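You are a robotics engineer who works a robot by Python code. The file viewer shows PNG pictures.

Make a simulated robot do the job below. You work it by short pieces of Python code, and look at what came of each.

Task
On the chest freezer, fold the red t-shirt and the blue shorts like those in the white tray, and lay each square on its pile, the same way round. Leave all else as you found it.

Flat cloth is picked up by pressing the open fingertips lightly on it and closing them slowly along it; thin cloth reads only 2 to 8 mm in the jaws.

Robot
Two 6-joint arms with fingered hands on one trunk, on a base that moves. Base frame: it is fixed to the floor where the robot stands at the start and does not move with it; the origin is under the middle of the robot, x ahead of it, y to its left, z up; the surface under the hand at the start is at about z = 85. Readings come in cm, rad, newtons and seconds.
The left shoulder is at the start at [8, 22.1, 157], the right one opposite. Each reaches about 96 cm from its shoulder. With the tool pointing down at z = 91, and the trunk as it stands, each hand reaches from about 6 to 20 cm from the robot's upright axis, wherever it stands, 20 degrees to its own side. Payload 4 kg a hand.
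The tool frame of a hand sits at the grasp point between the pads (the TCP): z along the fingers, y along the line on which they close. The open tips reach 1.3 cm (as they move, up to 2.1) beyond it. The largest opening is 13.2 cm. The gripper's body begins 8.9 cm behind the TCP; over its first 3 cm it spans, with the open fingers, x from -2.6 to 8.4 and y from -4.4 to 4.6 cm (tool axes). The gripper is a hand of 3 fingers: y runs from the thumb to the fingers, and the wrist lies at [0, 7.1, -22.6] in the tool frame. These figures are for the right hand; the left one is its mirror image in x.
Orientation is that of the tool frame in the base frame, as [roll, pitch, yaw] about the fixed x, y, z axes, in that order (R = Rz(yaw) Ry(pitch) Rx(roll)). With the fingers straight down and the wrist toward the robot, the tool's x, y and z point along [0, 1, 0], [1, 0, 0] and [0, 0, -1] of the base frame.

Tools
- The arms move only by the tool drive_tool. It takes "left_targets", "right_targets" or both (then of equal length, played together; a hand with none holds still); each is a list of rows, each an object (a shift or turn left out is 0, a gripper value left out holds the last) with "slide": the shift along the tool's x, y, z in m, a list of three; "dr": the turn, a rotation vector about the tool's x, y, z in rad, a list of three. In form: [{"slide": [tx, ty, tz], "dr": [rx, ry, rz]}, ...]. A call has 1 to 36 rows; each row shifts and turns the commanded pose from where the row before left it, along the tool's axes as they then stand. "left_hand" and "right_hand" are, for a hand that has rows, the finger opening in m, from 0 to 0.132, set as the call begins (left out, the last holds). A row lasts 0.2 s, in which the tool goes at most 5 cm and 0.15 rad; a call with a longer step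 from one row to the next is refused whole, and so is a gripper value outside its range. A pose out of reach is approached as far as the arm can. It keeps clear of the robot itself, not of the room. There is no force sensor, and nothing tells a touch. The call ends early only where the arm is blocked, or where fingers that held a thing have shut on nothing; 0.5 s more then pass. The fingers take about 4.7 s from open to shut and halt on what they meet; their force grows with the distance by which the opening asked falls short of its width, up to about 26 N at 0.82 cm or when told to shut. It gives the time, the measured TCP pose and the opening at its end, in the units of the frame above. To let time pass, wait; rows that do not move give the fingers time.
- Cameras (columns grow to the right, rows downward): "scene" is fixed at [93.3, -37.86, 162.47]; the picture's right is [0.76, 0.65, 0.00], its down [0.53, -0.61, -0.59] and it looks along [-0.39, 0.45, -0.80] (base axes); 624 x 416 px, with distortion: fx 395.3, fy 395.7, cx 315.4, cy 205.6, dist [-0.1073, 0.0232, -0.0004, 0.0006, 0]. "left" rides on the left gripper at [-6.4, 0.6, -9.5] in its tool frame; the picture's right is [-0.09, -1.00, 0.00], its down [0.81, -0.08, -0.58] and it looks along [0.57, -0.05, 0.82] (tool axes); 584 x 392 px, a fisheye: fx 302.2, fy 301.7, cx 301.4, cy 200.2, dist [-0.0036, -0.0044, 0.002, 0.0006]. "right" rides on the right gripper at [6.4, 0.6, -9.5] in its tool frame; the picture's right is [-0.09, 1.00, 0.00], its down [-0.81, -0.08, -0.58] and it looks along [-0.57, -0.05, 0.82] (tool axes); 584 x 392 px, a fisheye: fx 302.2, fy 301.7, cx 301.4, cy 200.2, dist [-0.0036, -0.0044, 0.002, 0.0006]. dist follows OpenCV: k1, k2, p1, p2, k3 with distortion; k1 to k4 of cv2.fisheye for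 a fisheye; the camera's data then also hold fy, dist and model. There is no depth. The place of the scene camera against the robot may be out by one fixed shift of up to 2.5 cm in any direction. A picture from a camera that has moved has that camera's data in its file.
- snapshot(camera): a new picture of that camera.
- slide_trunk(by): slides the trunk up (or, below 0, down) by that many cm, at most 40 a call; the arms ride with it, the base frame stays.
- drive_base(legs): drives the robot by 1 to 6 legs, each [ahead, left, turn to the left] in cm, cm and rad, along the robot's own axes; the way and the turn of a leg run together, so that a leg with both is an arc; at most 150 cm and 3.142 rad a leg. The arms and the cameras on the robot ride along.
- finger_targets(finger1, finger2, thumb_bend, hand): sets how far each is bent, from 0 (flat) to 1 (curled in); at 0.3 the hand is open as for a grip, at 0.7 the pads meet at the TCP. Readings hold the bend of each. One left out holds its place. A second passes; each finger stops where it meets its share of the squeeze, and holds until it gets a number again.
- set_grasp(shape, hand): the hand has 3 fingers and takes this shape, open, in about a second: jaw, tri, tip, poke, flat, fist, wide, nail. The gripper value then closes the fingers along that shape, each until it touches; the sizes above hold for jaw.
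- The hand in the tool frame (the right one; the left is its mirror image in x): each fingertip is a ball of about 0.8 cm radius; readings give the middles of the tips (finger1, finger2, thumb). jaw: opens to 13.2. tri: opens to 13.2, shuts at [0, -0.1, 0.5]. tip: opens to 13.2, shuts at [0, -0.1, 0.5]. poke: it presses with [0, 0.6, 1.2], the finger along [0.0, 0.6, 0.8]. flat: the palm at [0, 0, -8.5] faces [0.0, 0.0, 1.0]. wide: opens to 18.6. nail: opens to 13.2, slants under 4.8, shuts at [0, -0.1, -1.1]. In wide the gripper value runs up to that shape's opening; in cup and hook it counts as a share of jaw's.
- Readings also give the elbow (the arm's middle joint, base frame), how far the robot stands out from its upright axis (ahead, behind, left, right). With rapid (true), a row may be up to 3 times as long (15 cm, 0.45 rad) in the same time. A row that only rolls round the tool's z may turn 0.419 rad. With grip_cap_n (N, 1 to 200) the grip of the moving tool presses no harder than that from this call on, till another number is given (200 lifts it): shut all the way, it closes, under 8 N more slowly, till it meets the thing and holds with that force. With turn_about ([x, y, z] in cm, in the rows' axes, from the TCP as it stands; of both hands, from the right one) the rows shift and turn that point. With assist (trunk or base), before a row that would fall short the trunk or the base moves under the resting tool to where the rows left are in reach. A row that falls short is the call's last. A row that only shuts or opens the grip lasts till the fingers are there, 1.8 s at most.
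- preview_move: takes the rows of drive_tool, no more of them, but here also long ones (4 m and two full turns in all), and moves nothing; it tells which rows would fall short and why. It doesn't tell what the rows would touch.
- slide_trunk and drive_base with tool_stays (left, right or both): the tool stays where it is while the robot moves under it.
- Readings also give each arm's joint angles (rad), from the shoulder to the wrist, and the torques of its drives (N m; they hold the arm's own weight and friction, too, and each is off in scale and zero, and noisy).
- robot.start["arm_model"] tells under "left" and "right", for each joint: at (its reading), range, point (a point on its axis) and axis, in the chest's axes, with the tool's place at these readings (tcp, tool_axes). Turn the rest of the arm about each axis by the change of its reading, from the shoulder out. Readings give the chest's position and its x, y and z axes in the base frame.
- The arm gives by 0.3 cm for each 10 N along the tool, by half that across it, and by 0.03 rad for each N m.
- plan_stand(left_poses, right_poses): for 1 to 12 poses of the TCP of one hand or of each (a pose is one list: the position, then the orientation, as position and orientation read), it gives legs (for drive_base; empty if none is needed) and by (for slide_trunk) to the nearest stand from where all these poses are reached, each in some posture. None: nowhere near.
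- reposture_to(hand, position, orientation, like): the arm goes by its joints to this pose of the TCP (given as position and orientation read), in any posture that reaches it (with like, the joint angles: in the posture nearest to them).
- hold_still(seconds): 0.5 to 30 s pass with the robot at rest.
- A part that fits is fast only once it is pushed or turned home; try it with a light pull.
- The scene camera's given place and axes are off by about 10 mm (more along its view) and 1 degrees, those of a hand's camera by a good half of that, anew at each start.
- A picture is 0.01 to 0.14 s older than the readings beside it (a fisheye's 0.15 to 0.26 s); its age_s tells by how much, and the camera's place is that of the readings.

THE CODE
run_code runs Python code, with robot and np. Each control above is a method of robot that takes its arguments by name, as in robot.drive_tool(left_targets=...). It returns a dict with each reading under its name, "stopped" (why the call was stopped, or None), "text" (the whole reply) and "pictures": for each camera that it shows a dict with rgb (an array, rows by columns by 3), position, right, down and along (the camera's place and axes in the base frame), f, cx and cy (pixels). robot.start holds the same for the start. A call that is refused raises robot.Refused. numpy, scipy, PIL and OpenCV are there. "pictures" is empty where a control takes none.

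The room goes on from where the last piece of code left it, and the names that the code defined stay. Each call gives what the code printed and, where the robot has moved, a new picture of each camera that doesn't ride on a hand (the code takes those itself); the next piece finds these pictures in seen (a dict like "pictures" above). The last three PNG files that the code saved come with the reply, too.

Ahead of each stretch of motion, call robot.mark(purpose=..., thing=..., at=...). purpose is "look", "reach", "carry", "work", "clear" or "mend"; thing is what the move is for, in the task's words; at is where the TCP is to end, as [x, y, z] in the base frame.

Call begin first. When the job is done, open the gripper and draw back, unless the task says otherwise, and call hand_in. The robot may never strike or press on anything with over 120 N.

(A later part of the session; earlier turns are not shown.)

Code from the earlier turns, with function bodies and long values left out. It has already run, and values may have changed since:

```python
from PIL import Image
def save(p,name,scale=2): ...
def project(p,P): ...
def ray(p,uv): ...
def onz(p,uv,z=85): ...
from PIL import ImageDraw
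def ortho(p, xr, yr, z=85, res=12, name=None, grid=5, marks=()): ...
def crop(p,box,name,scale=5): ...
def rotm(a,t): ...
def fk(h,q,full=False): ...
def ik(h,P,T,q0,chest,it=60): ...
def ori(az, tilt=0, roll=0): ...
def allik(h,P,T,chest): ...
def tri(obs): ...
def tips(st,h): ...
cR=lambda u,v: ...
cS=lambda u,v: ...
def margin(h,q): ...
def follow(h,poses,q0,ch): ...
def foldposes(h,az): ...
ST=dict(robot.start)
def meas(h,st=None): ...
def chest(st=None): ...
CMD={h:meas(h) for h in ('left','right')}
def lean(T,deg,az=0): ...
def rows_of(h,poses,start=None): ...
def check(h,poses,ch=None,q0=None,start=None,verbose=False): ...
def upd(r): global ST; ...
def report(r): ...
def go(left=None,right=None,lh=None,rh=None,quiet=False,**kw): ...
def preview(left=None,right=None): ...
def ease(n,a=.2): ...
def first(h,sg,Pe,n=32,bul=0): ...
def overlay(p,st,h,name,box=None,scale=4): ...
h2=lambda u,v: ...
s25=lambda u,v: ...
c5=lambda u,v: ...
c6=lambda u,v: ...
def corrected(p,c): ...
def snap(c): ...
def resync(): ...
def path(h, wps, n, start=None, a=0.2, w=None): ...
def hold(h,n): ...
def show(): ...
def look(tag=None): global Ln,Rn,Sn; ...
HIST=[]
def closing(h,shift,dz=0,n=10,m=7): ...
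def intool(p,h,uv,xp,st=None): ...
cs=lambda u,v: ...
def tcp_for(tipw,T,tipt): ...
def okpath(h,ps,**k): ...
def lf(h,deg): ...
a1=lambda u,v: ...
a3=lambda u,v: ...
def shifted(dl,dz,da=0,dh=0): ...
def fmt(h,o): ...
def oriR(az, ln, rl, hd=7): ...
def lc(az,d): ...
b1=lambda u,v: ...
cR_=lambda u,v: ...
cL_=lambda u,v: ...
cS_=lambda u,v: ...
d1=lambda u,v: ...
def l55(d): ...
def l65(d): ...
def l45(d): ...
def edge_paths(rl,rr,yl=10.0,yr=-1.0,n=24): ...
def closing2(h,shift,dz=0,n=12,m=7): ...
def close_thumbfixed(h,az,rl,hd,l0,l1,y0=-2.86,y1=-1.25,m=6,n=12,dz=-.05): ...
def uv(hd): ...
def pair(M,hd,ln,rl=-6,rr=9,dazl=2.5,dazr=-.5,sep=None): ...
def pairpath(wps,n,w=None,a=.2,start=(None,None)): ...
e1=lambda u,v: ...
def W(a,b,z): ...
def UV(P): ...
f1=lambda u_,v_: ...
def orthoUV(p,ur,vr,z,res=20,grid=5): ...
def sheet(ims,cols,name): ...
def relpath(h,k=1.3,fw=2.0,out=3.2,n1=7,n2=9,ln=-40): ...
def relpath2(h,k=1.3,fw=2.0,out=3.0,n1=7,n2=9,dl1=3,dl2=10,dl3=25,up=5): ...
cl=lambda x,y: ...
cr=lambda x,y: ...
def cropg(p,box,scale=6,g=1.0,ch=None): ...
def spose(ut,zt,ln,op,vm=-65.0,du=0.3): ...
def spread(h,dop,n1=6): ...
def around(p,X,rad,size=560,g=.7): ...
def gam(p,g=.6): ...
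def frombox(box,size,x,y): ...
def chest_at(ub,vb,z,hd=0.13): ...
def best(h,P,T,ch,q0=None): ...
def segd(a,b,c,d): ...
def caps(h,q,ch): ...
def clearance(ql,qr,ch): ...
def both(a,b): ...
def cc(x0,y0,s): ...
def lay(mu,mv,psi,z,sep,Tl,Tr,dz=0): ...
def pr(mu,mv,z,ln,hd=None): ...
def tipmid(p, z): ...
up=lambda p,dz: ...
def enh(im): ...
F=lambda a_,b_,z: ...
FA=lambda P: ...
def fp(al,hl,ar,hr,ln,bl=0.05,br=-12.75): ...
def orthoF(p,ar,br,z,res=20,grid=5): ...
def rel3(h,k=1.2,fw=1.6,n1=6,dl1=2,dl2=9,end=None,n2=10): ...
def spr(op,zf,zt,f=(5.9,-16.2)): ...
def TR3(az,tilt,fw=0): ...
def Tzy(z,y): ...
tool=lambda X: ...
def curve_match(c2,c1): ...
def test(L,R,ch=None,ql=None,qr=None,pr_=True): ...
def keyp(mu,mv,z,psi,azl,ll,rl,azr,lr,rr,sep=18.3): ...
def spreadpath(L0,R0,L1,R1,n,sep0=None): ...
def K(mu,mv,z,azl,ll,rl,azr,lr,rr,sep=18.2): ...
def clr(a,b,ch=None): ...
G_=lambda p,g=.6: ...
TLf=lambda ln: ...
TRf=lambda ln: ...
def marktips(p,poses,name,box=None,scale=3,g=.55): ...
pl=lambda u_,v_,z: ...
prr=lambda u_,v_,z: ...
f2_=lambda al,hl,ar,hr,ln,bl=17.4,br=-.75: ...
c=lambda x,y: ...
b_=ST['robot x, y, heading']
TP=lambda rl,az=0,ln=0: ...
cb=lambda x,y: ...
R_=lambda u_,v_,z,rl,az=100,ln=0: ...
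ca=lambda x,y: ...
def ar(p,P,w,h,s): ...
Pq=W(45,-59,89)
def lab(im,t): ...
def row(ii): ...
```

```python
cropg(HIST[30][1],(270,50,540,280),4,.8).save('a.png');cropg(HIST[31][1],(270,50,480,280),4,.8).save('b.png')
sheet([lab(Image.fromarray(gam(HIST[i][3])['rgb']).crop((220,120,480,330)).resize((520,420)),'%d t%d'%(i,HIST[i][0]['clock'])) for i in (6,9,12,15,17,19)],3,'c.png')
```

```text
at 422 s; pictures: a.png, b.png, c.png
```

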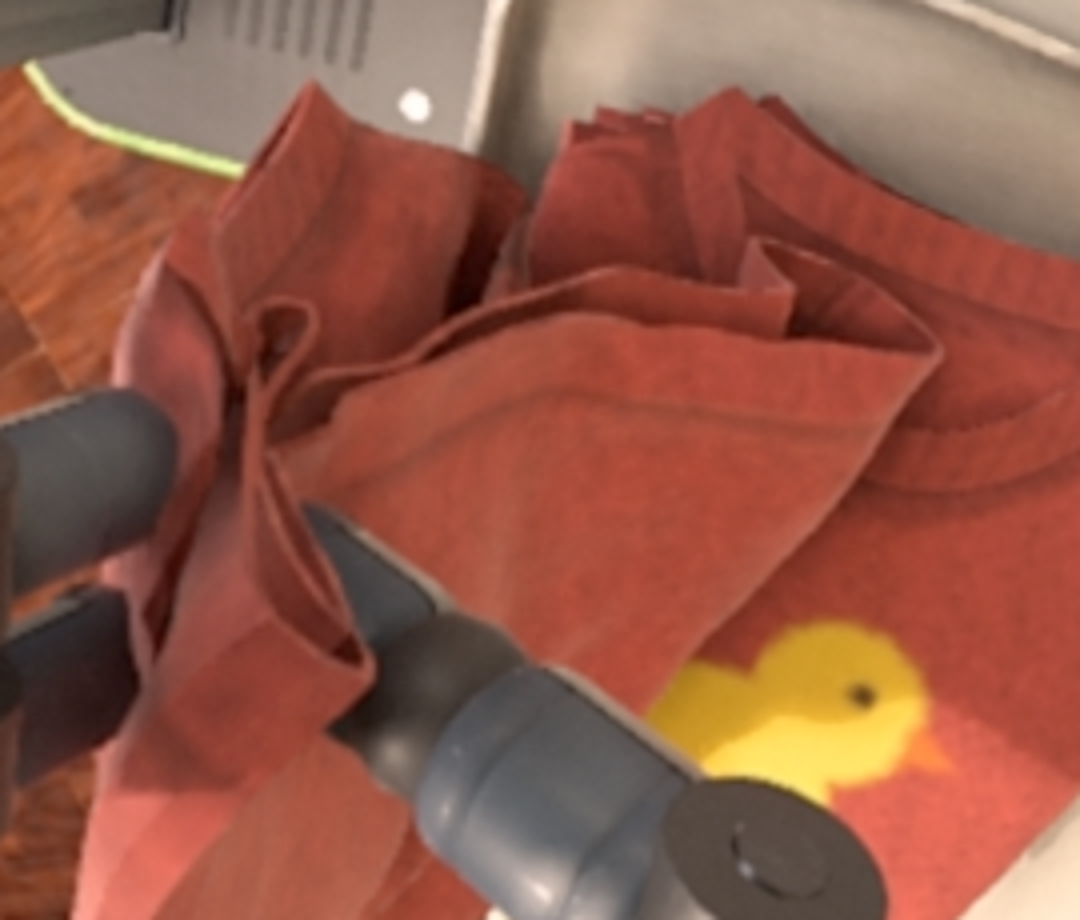

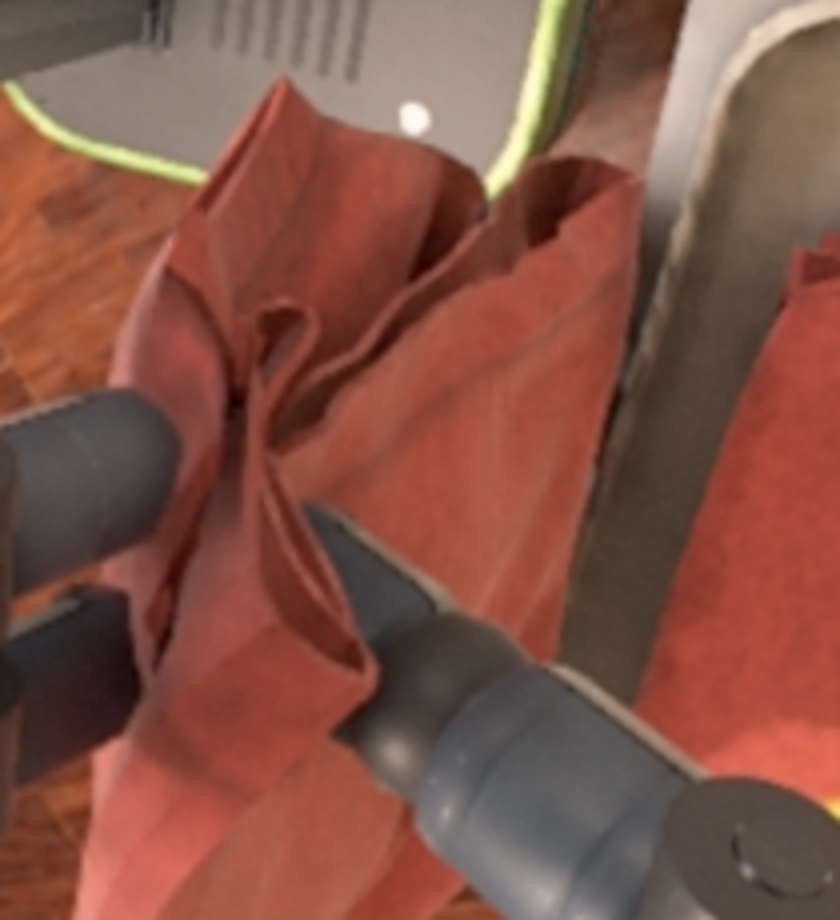

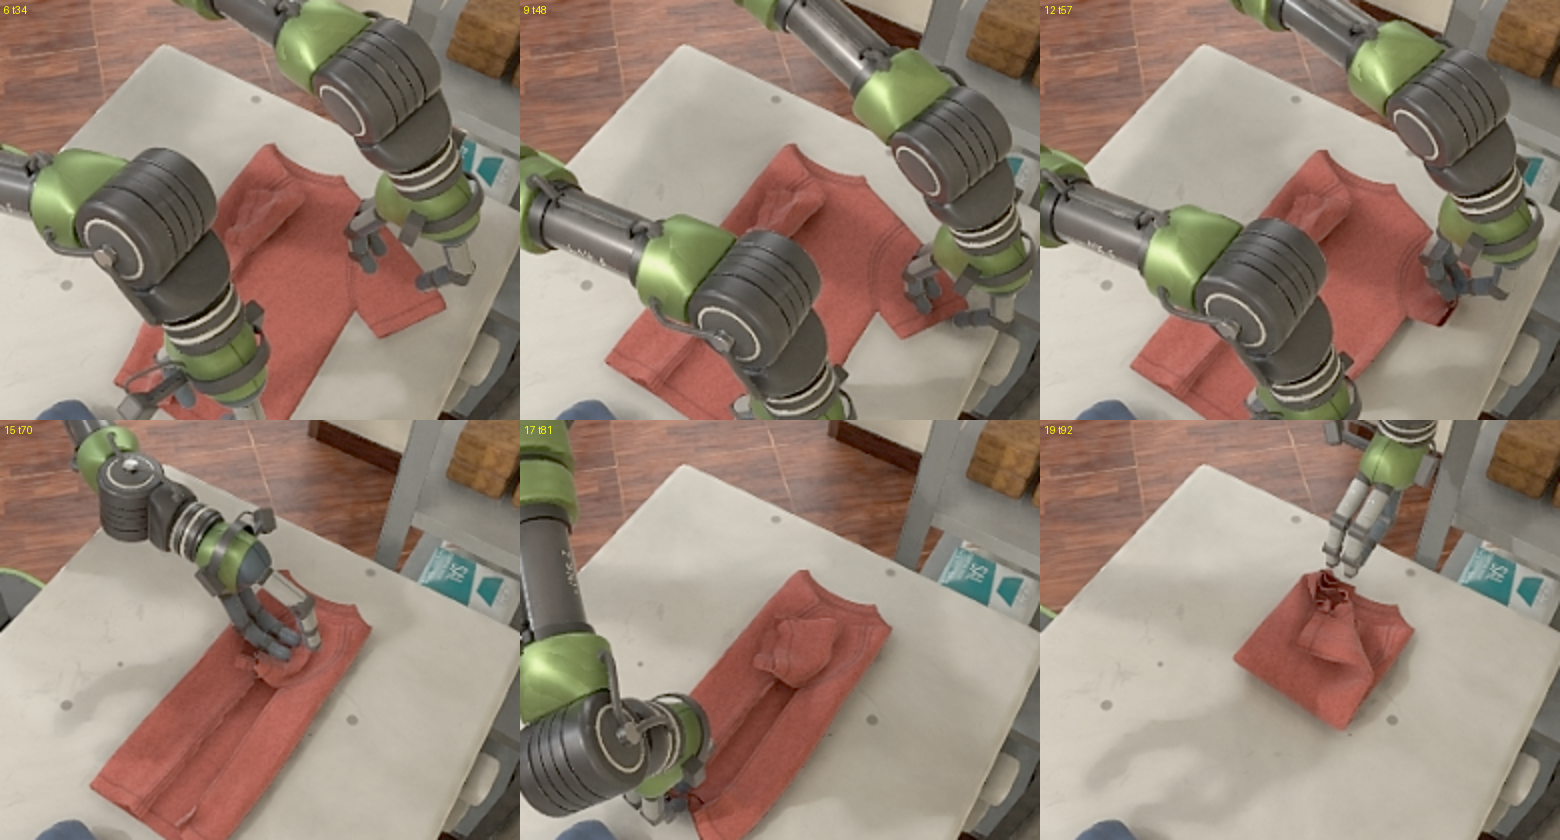

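```python
bx={80:(203,296),39:(64,87),38:(145,36),89:(40,300),42:(15,254)}
ob=lambda d:[(HIST[i][1],np.array(bx[i])+np.array(q)/6) for i,q in d.items()]
for n,d in [('P1',{80:(168,140),39:(248,110),38:(212,108),89:(218,75),42:(240,88)}),('P2',{80:(250,118),38:(322,130),89:(280,80),42:(300,88)}),('S',{80:(250,280),39:(205,235),38:(165,220),89:(230,275),42:(228,268)}),('collar tip',{80:(405,212),39:(378,75),38:(490,50),42:(288,240)})]:
    X,e=tri(ob(d));print(n,np.round(UV(X),1),e)
def grid_on(p,box,s,pts):
    im=cropg(p,box,s,.7);d=ImageDraw.Draw(im)
    for k,X in pts.items():
        q=(project(p,X)-box[:2])*s;d.ellipse([q[0]-3,q[1]-3,q[0]+3,q[1]+3],outline='cyan');d.text(q+4,k,fill='cyan')
    return im
cropg(HIST[80][1],(205,295,305,385),10,.7).rotate(180).save('a.png')
cropg(Ln,(10,0,110,110),9,.7).rotate(180).save('b.png')
cropg(HIST[38][2],(270,0,460,240),5,.7).save('c.png')
```

```text
P1 [ 42.9 -58.1  86.1] [0.5, 0.7, 1.3, 0.9, 0.7]
P2 [ 44.7 -58.2  85.8] [2.3, 3.3, 1.5, 0.5]
S [ 44.3 -58.5  90. ] [0.7, 2.7, 4.2, 1.5, 0.7]
collar tip [ 48.1 -56.1  90.1] [0.3, 0.8, 0.6, 0.7]
at 422 s; pictures: a.png, b.png, c.png
```

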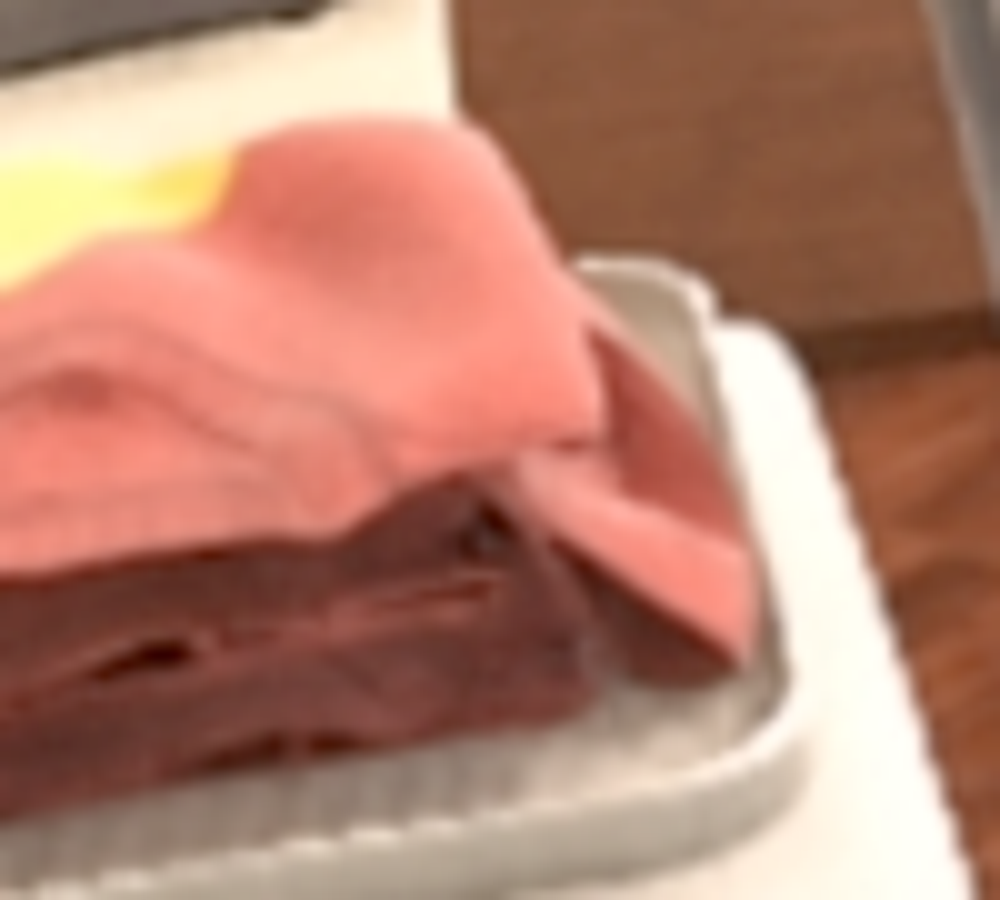

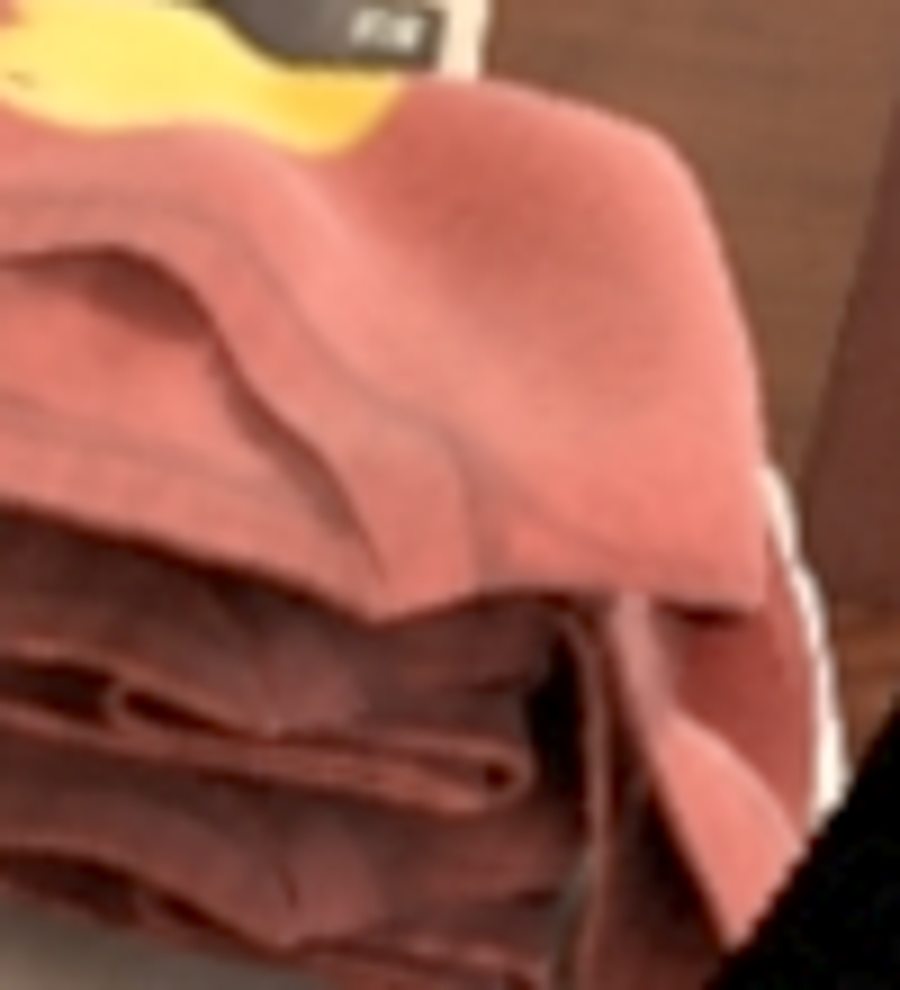

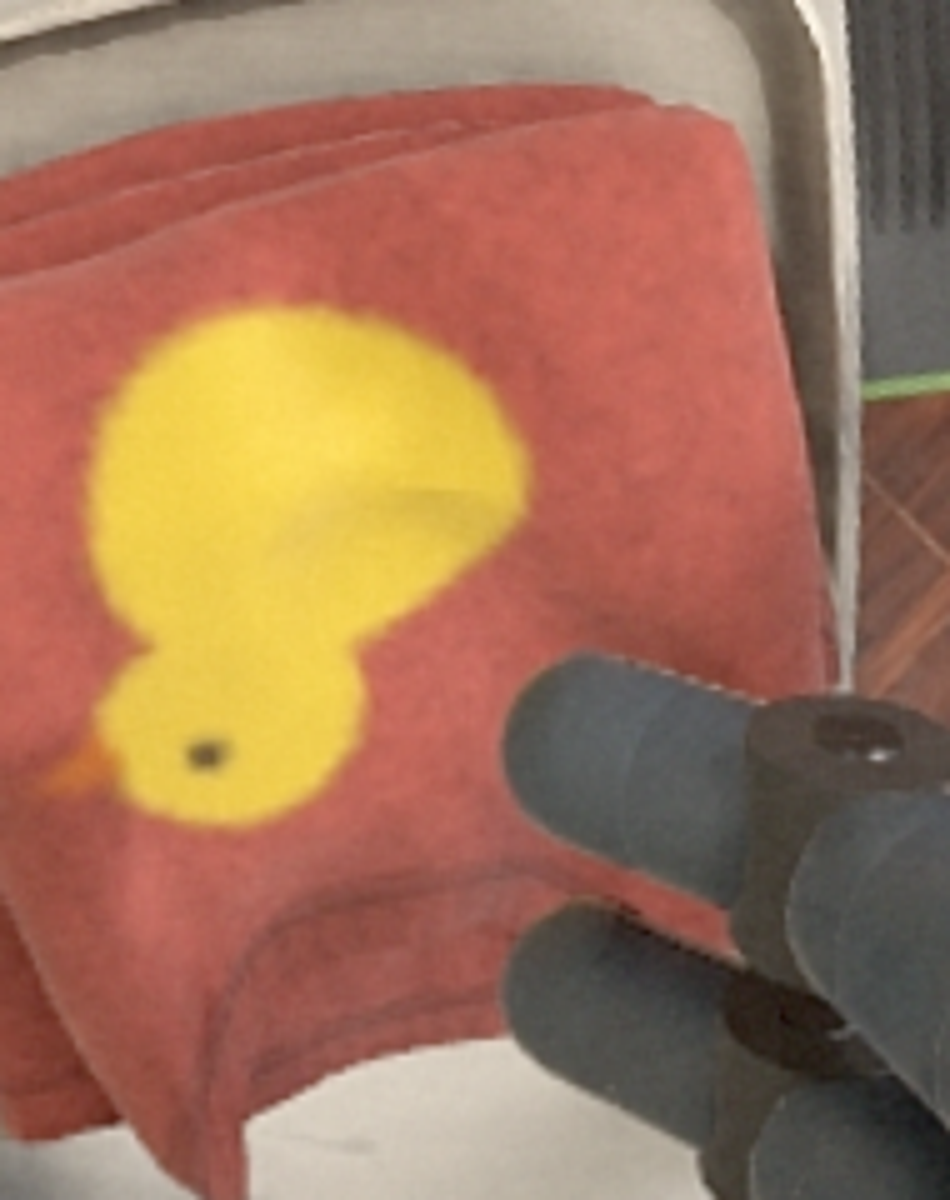

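```python
seenb=[]
for st,*_ in HIST:
    b2=st['robot x, y, heading'];k=(tuple(np.round(UV(np.array([b2[0],b2[1],0]))[:2])),round(b2[2],2))
    if k not in seenb: seenb.append(k)
print(seenb)
def probe(tip,lean_=60,yaw=15,roll=0,tt=(0,-7.5,.4)):
    l=np.radians(lean_);y_=np.radians(yaw)
    z=np.array([np.sin(l)*np.sin(y_),-np.sin(l)*np.cos(y_),-np.cos(l)])
    T=Tzy(z,(-np.cos(y_),-np.sin(y_),0))@rotm([0,0,1],np.radians(roll));return tcp_for(W(*tip),T,tt),T
def bestm(h,P,T,ch,seeds):
    rs=[best(h,P,T,ch,s) for s in seeds];ok=[r for r in rs if r[1]<3e-3]
    return max(ok,key=lambda r:r[2][0]) if ok else min(rs,key=lambda r:r[1])
sl=[np.array(ST['left_joint angles'])];sr=[np.array(ST['right_joint angles'])]
for ub_ in (10,0):
  for vb_ in (-32,-45,-58):
    for cz in (143,155):
        ch=chest_at(ub_,vb_,cz,b_[2]);s=''
        for n,h,p in [('Rpin','right',(W(45,-63,90.5),oriR(178,40,5,7.8))),('Rup','right',(W(46.5,-64,97.5),oriR(178,10,12,7.8))),('Lin','left',probe((44.2,-60.3,87.2),65,15)),('Lend','left',probe((49.2,-60.3,91),58,15))]:
            q,e,m=bestm(h,*p,ch,sl if h=='left' else sr);s+=' | %s %.2f/%.2fj%d'%(n,e,m[0],m[1]+1)
            if n=='Rup':qr_=q
            if n=='Lin':ql_=q
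        print(ub_,vb_,cz,s,clearance(ql_,qr_,ch),ql_)
```

```text
[((np.float64(9.0), np.float64(-6.0)), 0.13), ((np.float64(11.0), np.float64(-6.0)), 0.13), ((np.float64(11.0), np.float64(-16.0)), 0.13), ((np.float64(4.0), np.float64(-61.0)), 0.13), ((np.float64(10.0), np.float64(-35.0)), 0.13), ((np.float64(10.0), np.float64(-23.0)), 0.13), ((np.float64(10.0), np.float64(-32.0)), 0.13)]
10 -32 143  | Rpin 1.41/0.00j7 | Rup 0.45/-0.08j4 | Lin 0.00/0.50j1 | Lend 0.00/0.63j1 (np.float64(5.9), 'fore', 'upper') [-1.37 -0.06  0.    1.5  -1.24 -0.81 -0.42]
10 -32 155  | Rpin 1.79/0.00j7 | Rup 0.66/0.00j7 | Lin 0.00/0.50j1 | Lend 0.00/0.63j1 (np.float64(11.5), 'knuckles', 'tips') [-1.37  0.1   0.    0.91 -1.67 -0.76  0.17]
10 -45 143  | Rpin 0.00/0.15j4 | Rup 0.00/-0.16j4 | Lin 0.00/0.54j4 | Lend 0.00/0.39j4 (np.float64(9.5), 'knuckles', 'tips') [-1.26 -0.39  0.    1.78 -1.27 -0.69 -0.4 ]
10 -45 155  | Rpin 0.00/0.50j2 | Rup 0.00/0.11j7 | Lin 0.00/0.61j1 | Lend 0.00/0.80j1 (np.float64(9.5), 'knuckles', 'tips') [-1.26 -0.24  0.    1.27 -1.72 -0.66  0.17]
10 -58 143  | Rpin 0.00/0.27j4 | Rup 0.00/-0.08j4 | Lin 0.00/0.39j4 | Lend 0.00/0.23j4 (np.float64(9.5), 'knuckles', 'tips') [-0.87 -0.68  0.    1.92 -1.51 -0.3  -0.25]
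10 -58 155  | Rpin 0.00/0.69j4 | Rup 0.00/0.23j4 | Lin 0.00/0.54j5 | Lend 0.00/0.66j2 (np.float64(9.5), 'knuckles', 'tips') [-0.87 -0.5   0.    1.43 -2.32 -0.41  0.61]
0 -32 143  | Rpin 1.11/0.00j7 | Rup 0.27/0.00j7 | Lin 0.00/0.76j1 | Lend 0.00/0.82j4 (np.float64(9.3), 'knuckles', 'tips') [-1.11  0.02  0.    1.4  -1.18 -0.57 -0.55]
0 -32 155  | Rpin 1.71/0.00j7 | Rup 0.43/0.00j7 | Lin 0.00/0.47j4 | Lend 0.00/0.72j4 (np.float64(9.8), 'knuckles', 'tips') [-1.11  0.22  0.    0.76 -1.93 -0.56  0.32]
0 -45 143  | Rpin 0.00/0.26j4 | Rup 0.00/0.05j4 | Lin 0.00/0.63j4 | Lend 0.00/0.52j4 (np.float64(9.5), 'knuckles', 'tips') [-0.89 -0.27  0.    1.69 -1.04 -0.37 -0.74]
0 -45 155  | Rpin 0.00/0.68j4 | Rup 0.00/0.12j7 | Lin 0.00/0.80j5 | Lend 0.00/0.96j4 (np.float64(9.5), 'knuckles', 'tips') [-0.89 -0.12  0.    1.16 -2.06 -0.36  0.34]
0 -58 143  | Rpin 0.00/0.37j4 | Rup 0.00/0.12j4 | Lin 0.00/0.36j7 | Lend 0.00/0.36j4 (np.float64(9.5), 'knuckles', 'tips') [-0.45 -0.48  0.    1.83  0.75 -0.15 -2.64]
0 -58 155  | Rpin 0.00/0.79j4 | Rup 0.00/0.42j4 | Lin 0.00/0.83j2 | Lend 0.00/0.07j7 (np.float64(9.5), 'knuckles', 'tips') [-0.45 -0.32  0.    1.33 -0.43  0.25 -1.47]
at 422 s; pictures: none, as the robot has not moved
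```

```python
def toolpt(p,st,h,px,x=0):
    P,T=meas(h,st);d=T.T@ray(p,px)[0];o=T.T@(p['position']-P);t=(x-o[0])/d[0];return np.round(o+d*t,1)
st=HIST[-1][0]
print('open 9',[toolpt(Rn,st,'right',h2(*q),x) for q,x in [((372,390),0),((328,440),0),((215,545),1.1)]])
print('open 3',[toolpt(Ln,st,'left',h2(*q),x) for q,x in [((745,397),0),((818,460),0),((975,542),-1.1)]])
for k in range(0,12): print(k,HIST[k][0]['left_opening'],HIST[k][0]['right_opening'],end='; ')
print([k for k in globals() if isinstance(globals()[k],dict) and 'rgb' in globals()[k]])
Image.fromarray(robot.start['pictures']['left']['rgb']).resize((1168,784)).save('a.png');print(robot.start['left_opening'],robot.start['left_fingertips'])
```

```text
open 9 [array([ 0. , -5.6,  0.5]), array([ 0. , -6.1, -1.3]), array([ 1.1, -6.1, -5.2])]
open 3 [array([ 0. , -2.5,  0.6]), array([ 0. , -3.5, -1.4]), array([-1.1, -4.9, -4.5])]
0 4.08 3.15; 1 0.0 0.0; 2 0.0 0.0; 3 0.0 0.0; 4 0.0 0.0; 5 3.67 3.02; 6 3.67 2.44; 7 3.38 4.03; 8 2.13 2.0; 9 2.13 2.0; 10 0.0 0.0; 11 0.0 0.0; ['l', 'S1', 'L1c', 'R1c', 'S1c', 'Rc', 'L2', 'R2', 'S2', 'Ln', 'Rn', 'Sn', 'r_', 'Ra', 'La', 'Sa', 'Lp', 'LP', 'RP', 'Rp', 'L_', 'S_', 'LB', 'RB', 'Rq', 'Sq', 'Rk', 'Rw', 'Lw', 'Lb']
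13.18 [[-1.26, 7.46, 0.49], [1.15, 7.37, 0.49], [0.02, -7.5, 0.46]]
at 422 s; pictures: a.png
```

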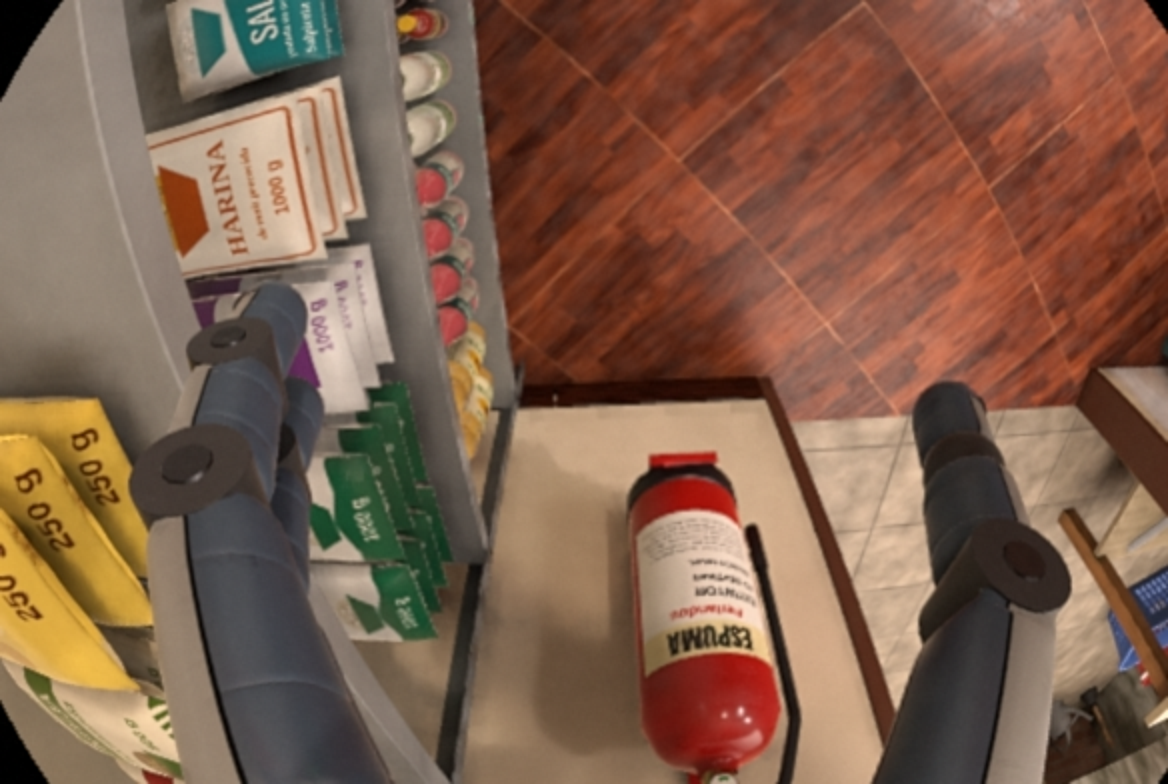

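```python
def segd2(a,b,c,d): return segd(a,b,c,d)
def handcaps(h,P,T,op):
    y=op/2+.85;sg=-1 if h=='left' else 1;w=lambda x,y_,z:P+T@np.array([sg*x,y_,z])
    k=min(7,4.3+op*.21)
    return [(w(0,-y,.4),w(0,-k,-5.2),1.2,'thumb'),(w(0,-k,-5.2),w(0,-3,-10),1.4,'thumb0'),(w(1.2,y,.5),w(1.2,k,-5.2),1.2,'f1'),(w(-1.2,y,.5),w(-1.2,k,-5.2),1.2,'f2'),(w(0,k,-5.2),w(0,3,-10),2.5,'f0'),(w(0,0,-12),w(0,7,-22),4.8,'body'),(w(0,0,-11),w(6.4,.6,-10.5),2.3,'cam')]
def hh(L,R,ol=13.2,orr=3): return min((round(float(segd(a,b,c,d))-r1-r2,1),n1,n2) for a,b,r1,n1 in handcaps('left',*L,ol) for c,d,r2,n2 in handcaps('right',*R,orr))
ch=chest_at(6,-50,155,b_[2])
preL=probe((42.5,-51.5,92.5),62,15);preR=(W(40,-64,94),oriR(178,38,8,7.8))
print(hh(preL,preR));test(CMD['left'],CMD['right'],ch=ch);test(CMD['left'],CMD['right'],ch=chest_at(10,-32,155,b_[2]));test(preL,preR,ch=ch)
for L in (preL,probe((44.2,-60.3,87.2),68,15),probe((49.2,-60.3,91),60,15)): print([(n,np.round(UV(a),1),np.round(UV(b),1)) for a,b,r,n in handcaps('left',*L,13.2) if n in('cam','f1','body')])
a=path('left',[(preL[0]+[0,2,5],preL[1]),preL],24,w=[4,1]);b=path('right',[(W(48,-63,104),oriR(172,28,7,7.8)),preR],24)
ql=best('left',*CMD['left'],ch)[0];qr=best('right',*CMD['right'],ch)[0]
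ol=check('left',a,ch=ch,q0=ql);orr=check('right',b,ch=ch,q0=qr)
print([float(clearance(x[0],y[0],ch)[0]) for x,y in zip(ol,orr)],[hh(x,y)[0] for x,y in zip(a,b)])
```

```text
(5.2, 'f2', 'f0')
   True L e0.000 m0.49 j4 R e0.000 m0.45 j4 (np.float64(20.6), 'knuckles', 'knuckles')
   True L e0.000 m0.56 j4 R e0.000 m0.25 j4 (np.float64(17.9), 'fore', 'fore')
   True L e0.000 m0.58 j2 R e0.000 m0.44 j4 (np.float64(7.5), 'tips', 'knuckles')
[('f1', array([ 27.9, -54.9,  91.4]), array([ 27.1, -49.9,  94.1])), ('body', array([ 32.4, -42.9,  98.3]), array([ 23.4, -36.1, 103. ])), ('cam', array([ 32.7, -43.7,  97.9]), array([ 31.4, -41.4,  92. ]))]
[('f1', array([ 29.7, -63.8,  86. ]), array([ 28.7, -58.6,  88.2])), ('body', array([ 34. , -51.1,  91.8]), array([ 24.8, -44. ,  95.6])), ('cam', array([ 34.2, -52. ,  91.5]), array([ 33.1, -50.3,  85.3]))]
[('f1', array([ 34.6, -63.7,  89.9]), array([ 33.8, -58.8,  92.8])), ('body', array([ 39.2, -51.9,  97.2]), array([ 30.2, -45.3, 102.2])), ('cam', array([ 39.4, -52.7,  96.7]), array([ 38.1, -50.2,  90.9]))]
left n 24 maxerr 0.000 margin 0.34 j4 row9 step 2.4cm 0.034rad dq 0.85 qend [-0.7  -0.57  0.    1.7  -2.03 -0.16  0.2 ]
right n 24 maxerr 0.000 margin 0.11 j4 row11 step 1.7cm 0.030rad dq 0.14 qend [-0.82 -0.67  0.    1.88 -1.58 -0.86 -1.03]
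[20.6, 20.6, 20.4, 20.1, 19.5, 18.9, 18.2, 17.5, 16.7, 16.0, 15.2, 14.4, 13.5, 12.7, 11.7, 10.7, 9.7, 8.8, 8.2, 7.8, 7.6, 7.5, 7.5, 7.5] [16.3, 16.3, 16.2, 16.0, 15.8, 15.5, 15.2, 14.9, 14.5, 14.1, 13.7, 13.2, 12.6, 12.0, 11.3, 10.4, 9.5, 8.4, 7.3, 6.5, 5.9, 5.5, 5.3, 5.2]
at 422 s; pictures: none, as the robot has not moved
```

```python
preR=(W(40,-64,94),oriR(175,36,8,7.8))
for ub_,vb_,cz in ((7,-44,155),(9.5,-45,155),(5,-43,155),(7,-46,152)):
    ch=chest_at(ub_,vb_,cz,b_[2]);print(ub_,vb_,cz)
    a=path('left',[(preL[0]+[0,2,5],preL[1]),preL],24,w=[4,1]);b=path('right',[(W(48,-63,104),oriR(170,26,7,7.8)),preR],24)
    a+=path('left',[probe((44.2,-60.3,87.2),68,15),probe((49.2,-60.3,91),60,15)],10,start=a[-1]);b+=path('right',[(W(45,-63,90.5),oriR(175,38,8,7.8)),(W(46.5,-64,97.5),oriR(172,10,12,7.8))],10,start=b[-1])
    ql=best('left',*CMD['left'],ch)[0];qr=best('right',*CMD['right'],ch)[0]
    ol=check('left',a,ch=ch,q0=ql);orr=check('right',b,ch=ch,q0=qr);print(ol[23][0],orr[23][0],min(abs(x[0][5]) for x in ol))
```

```text
7 -44 155
left n 34 maxerr 0.000 margin 0.37 j4 row9 step 2.8cm 0.046rad dq 0.24 qend [-0.99 -0.19  0.    1.42 -1.37 -0.43 -0.39]
right n 34 maxerr 0.000 margin 0.06 j4 row11 step 2.2cm 0.101rad dq 0.80 qend [ 0.02 -0.46  0.    2.1  -0.03 -0.81 -2.77]
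[-1.03 -0.48  0.    1.65 -1.54 -0.45 -0.17] [-0.25 -0.76  0.    1.93 -1.89 -0.36 -0.86] 0.39515609574527893
9.5 -45 155
left n 34 maxerr 0.000 margin 0.34 j4 row8 step 2.8cm 0.046rad dq 0.22 qend [-1.05 -0.25  0.    1.47 -1.39 -0.48 -0.35]
right n 34 maxerr 0.000 margin 0.02 j4 row10 step 2.2cm 0.101rad dq 0.58 qend [-0.03 -0.53  0.    2.14 -0.08 -0.78 -2.69]
[-1.15 -0.53  0.    1.68 -1.54 -0.56 -0.12] [-0.59 -0.81  0.    1.94 -1.69 -0.67 -0.92] 0.4101583449915879
5 -43 155
left n 34 maxerr 0.000 margin 0.39 j4 row9 step 2.8cm 0.046rad dq 0.26 qend [-0.95 -0.14  0.    1.38 -1.35 -0.39 -0.42]
right n 34 maxerr 0.000 margin 0.09 j4 row11 step 2.2cm 0.101rad dq 0.98 qend [ 0.06 -0.4   0.    2.07  0.01 -0.83 -2.82]
[-0.96 -0.44  0.    1.63 -1.52 -0.39 -0.23] [-0.08 -0.72  0.    1.92 -2.07 -0.2  -0.73] 0.3449024007070236
7 -46 152
left n 34 maxerr 0.000 margin 0.25 j4 row9 step 2.8cm 0.046rad dq 0.27 qend [-0.95 -0.27  0.    1.58 -1.17 -0.41 -0.62]
right n 34 maxerr 0.000 margin -0.01 j4 row12 step 2.2cm 0.101rad dq 0.51 qend [-0.08 -0.46  0.    2.19 -0.12 -0.9  -2.65]
[-0.96 -0.56  0.    1.79 -1.42 -0.39 -0.33] [-0.51 -0.78  0.    2.03 -1.56 -0.59 -1.12] 0.3353251021571567
at 422 s; pictures: none, as the robot has not moved
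```

```python
preR=(W(41.5,-63.5,95.5),oriR(174,24,3,7.8))
for ub_,vb_,cz in ((7,-45,158),(8.5,-46,158),(6,-46,160)):
    ch=chest_at(ub_,vb_,cz,b_[2]);print(ub_,vb_,cz)
    a=path('left',[(preL[0]+[0,2,5],preL[1]),preL],24,w=[4,1]);b=path('right',[(W(48,-62.5,103.5),oriR(170,20,4,7.8)),preR],24)
    a+=path('left',[probe((44.2,-60.3,87.2),68,15),probe((49.2,-60.3,91),60,15)],10,start=a[-1]);b+=path('right',[(W(45.5,-63,90.8),oriR(174,26,3,7.8)),(W(46.5,-64,97.5),oriR(172,10,8,7.8))],10,start=b[-1])
    ql=best('left',*CMD['left'],ch)[0];qr=best('right',*CMD['right'],ch)[0]
    ol=check('left',a,ch=ch,q0=ql);orr=check('right',b,ch=ch,q0=qr);print(ol[23][0],orr[23][0],min(abs(x[0][5]) for x in ol),min(abs(x[0][5]) for x in orr),hh(preL,preR))
```

```text
7 -45 158
left n 34 maxerr 0.000 margin 0.47 j4 row9 step 2.8cm 0.046rad dq 0.23 qend [-0.97 -0.17  0.    1.31 -1.59 -0.4  -0.15]
right n 34 maxerr 0.000 margin 0.16 j4 row12 step 2.1cm 0.071rad dq 0.32 qend [-0.1  -0.45  0.    2.01 -0.23 -0.75 -2.59]
[-1.   -0.46  0.    1.54 -1.76 -0.43  0.05] [-0.37 -0.66  0.    1.96 -1.07 -0.51 -1.72] 0.33116213407091855 0.4247947038598316 (6.9, 'f2', 'f0')
8.5 -46 158
left n 34 maxerr 0.000 margin 0.45 j4 row8 step 2.8cm 0.046rad dq 0.22 qend [-0.99 -0.21  0.    1.34 -1.59 -0.42 -0.14]
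right n 34 maxerr 0.000 margin 0.14 j4 row12 step 2.1cm 0.071rad dq 0.31 qend [-0.16 -0.49  0.    2.04 -0.29 -0.75 -2.5 ]
[-1.05 -0.49  0.    1.56 -1.75 -0.48  0.07] [-0.5  -0.68  0.    1.97 -1.15 -0.62 -1.59] 0.30550587092569415 0.4830204690393343 (6.9, 'f2', 'f0')
6 -46 160
left n 34 maxerr 0.000 margin 0.54 j4 row9 step 2.8cm 0.046rad dq 0.22 qend [-0.91 -0.15  0.    1.21 -1.8  -0.36  0.04]
right n 34 maxerr 0.000 margin 0.24 j4 row12 step 2.1cm 0.071rad dq 0.32 qend [-0.14 -0.41  0.    1.93 -0.28 -0.71 -2.52]
[-0.91 -0.43  0.    1.45 -1.99 -0.37  0.26] [-0.41 -0.6   0.    1.88 -1.14 -0.54 -1.62] 0.24672274505889136 0.4325028755678141 (6.9, 'f2', 'f0')
at 422 s; pictures: none, as the robot has not moved
```

```python
robot.mark(purpose='mend',thing='red t-shirt (hem corner that fell open)',at=list(map(float,preR[0])))
r=robot.slide_trunk(by=158-ST['chest position'][2],tool_stays='both');upd(r);print(r['stopped'])
r=robot.drive_base(legs=[[-1.5,-13.6,0]],tool_stays='both');upd(r);print(r['stopped'],r['robot x, y, heading'],meas('left')[0]-CMD['left'][0],meas('right')[0]-CMD['right'][0]);resync()
a=path('left',[(preL[0]+[0,2,5],preL[1]),preL],24,w=[4,1]);b=path('right',[(W(48,-62.5,103.5),oriR(170,20,4,7.8)),preR],24)
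if both(a,b):
    go(a,b,13.2,3.2);robot.hold_still(seconds=.5);show();look()
```

```text
None
None [14.63, -44.04, 0.129] [ 0.01 -0.01 -0.03] [0.07 0.03 0.  ]
left n 24 maxerr 0.000 margin 0.45 j4 row8 step 2.4cm 0.034rad dq 0.13 qend [-1.06 -0.49  0.    1.55 -1.73 -0.49  0.05]
right n 24 maxerr 0.000 margin 0.13 j4 row12 step 1.6cm 0.018rad dq 0.09 qend [-0.46 -0.68  0.    1.97 -1.14 -0.59 -1.61]
clearance (np.float64(7.8), 'tips', 'knuckles')
t 434.4 stopped None
  left [ 42.02 -47.83  92.61] err [-0.03  0.01 -0.08] rot 0.002 open 13.1
  right [ 49.73 -57.3   95.39] err [-0.   -0.02 -0.11] rot 0.006 open 3.09
left [[-1.24, 7.38, 0.54], [1.13, 7.4, 0.6], [0.0, -7.48, 0.41]] [0.3, 0.3, 0.31] [0.62, -0.32, -0.16, 7.9, -0.38, -0.28, 0.15] tipz [91.26 93.33 92.42]
right [[1.17, 2.29, 0.53], [-1.19, 2.46, 0.49], [0.04, -2.45, 0.37]] [0.61, 0.61, 0.6] [0.12, -5.24, -1.54, 7.42, -0.55, 0.23, 0.22] tipz [93.85 94.18 95.99]
at 435 s; pictures: scene, left.png, right.png
```

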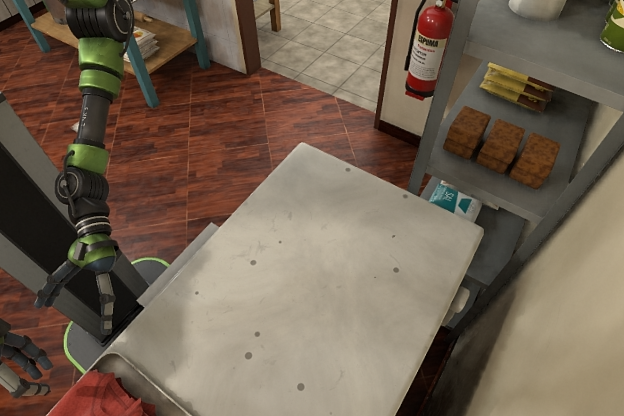

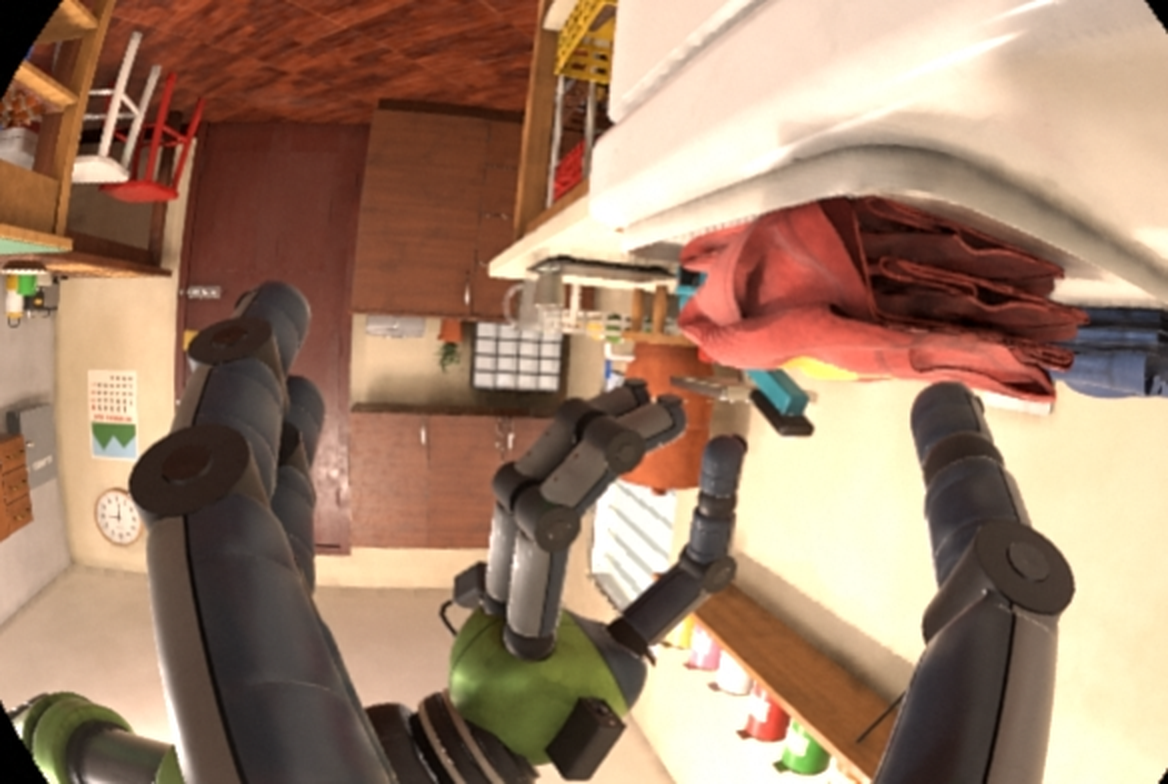

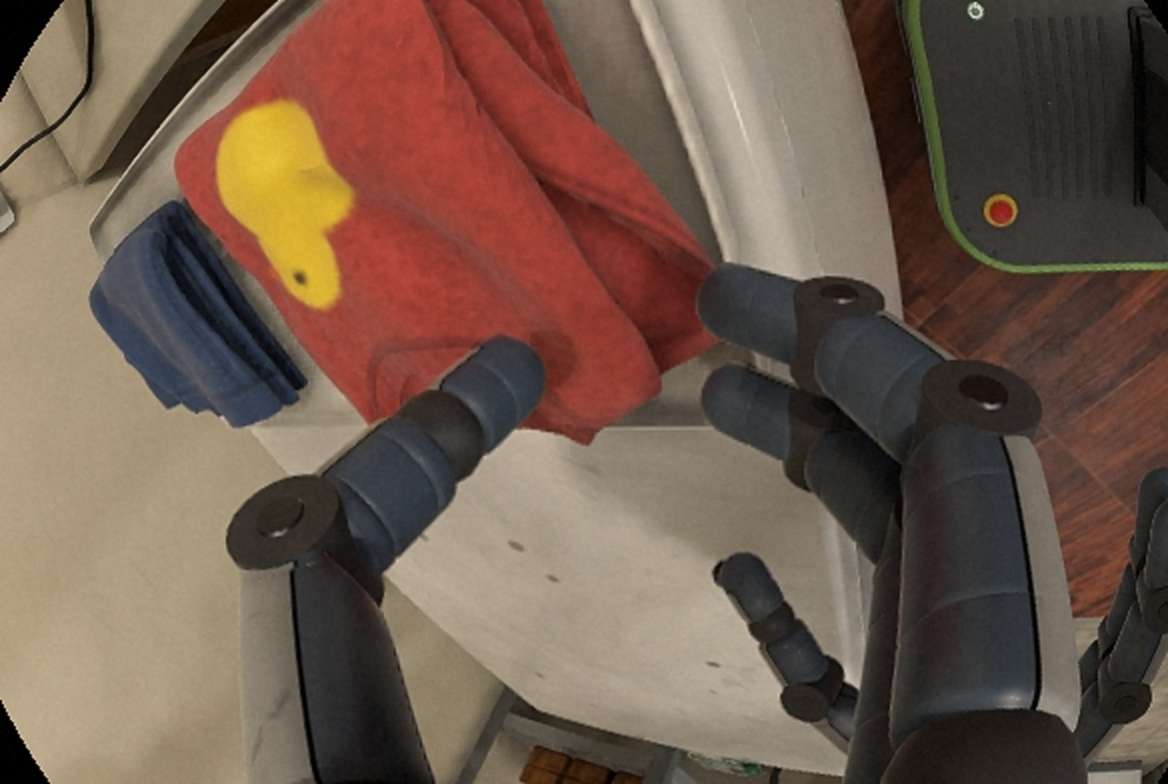

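```python
cropg(Ln,(325,85,485,205),8,.8).rotate(180).save('a.png');cropg(Rn,(190,0,390,230),5,.7).save('b.png')
print(UV(Ln['position']),UV(Rn['position']))
```

```text
[ 31.09 -42.36  91.31] [ 35.73 -70.12 103.6 ]
at 435 s; pictures: a.png, b.png
```

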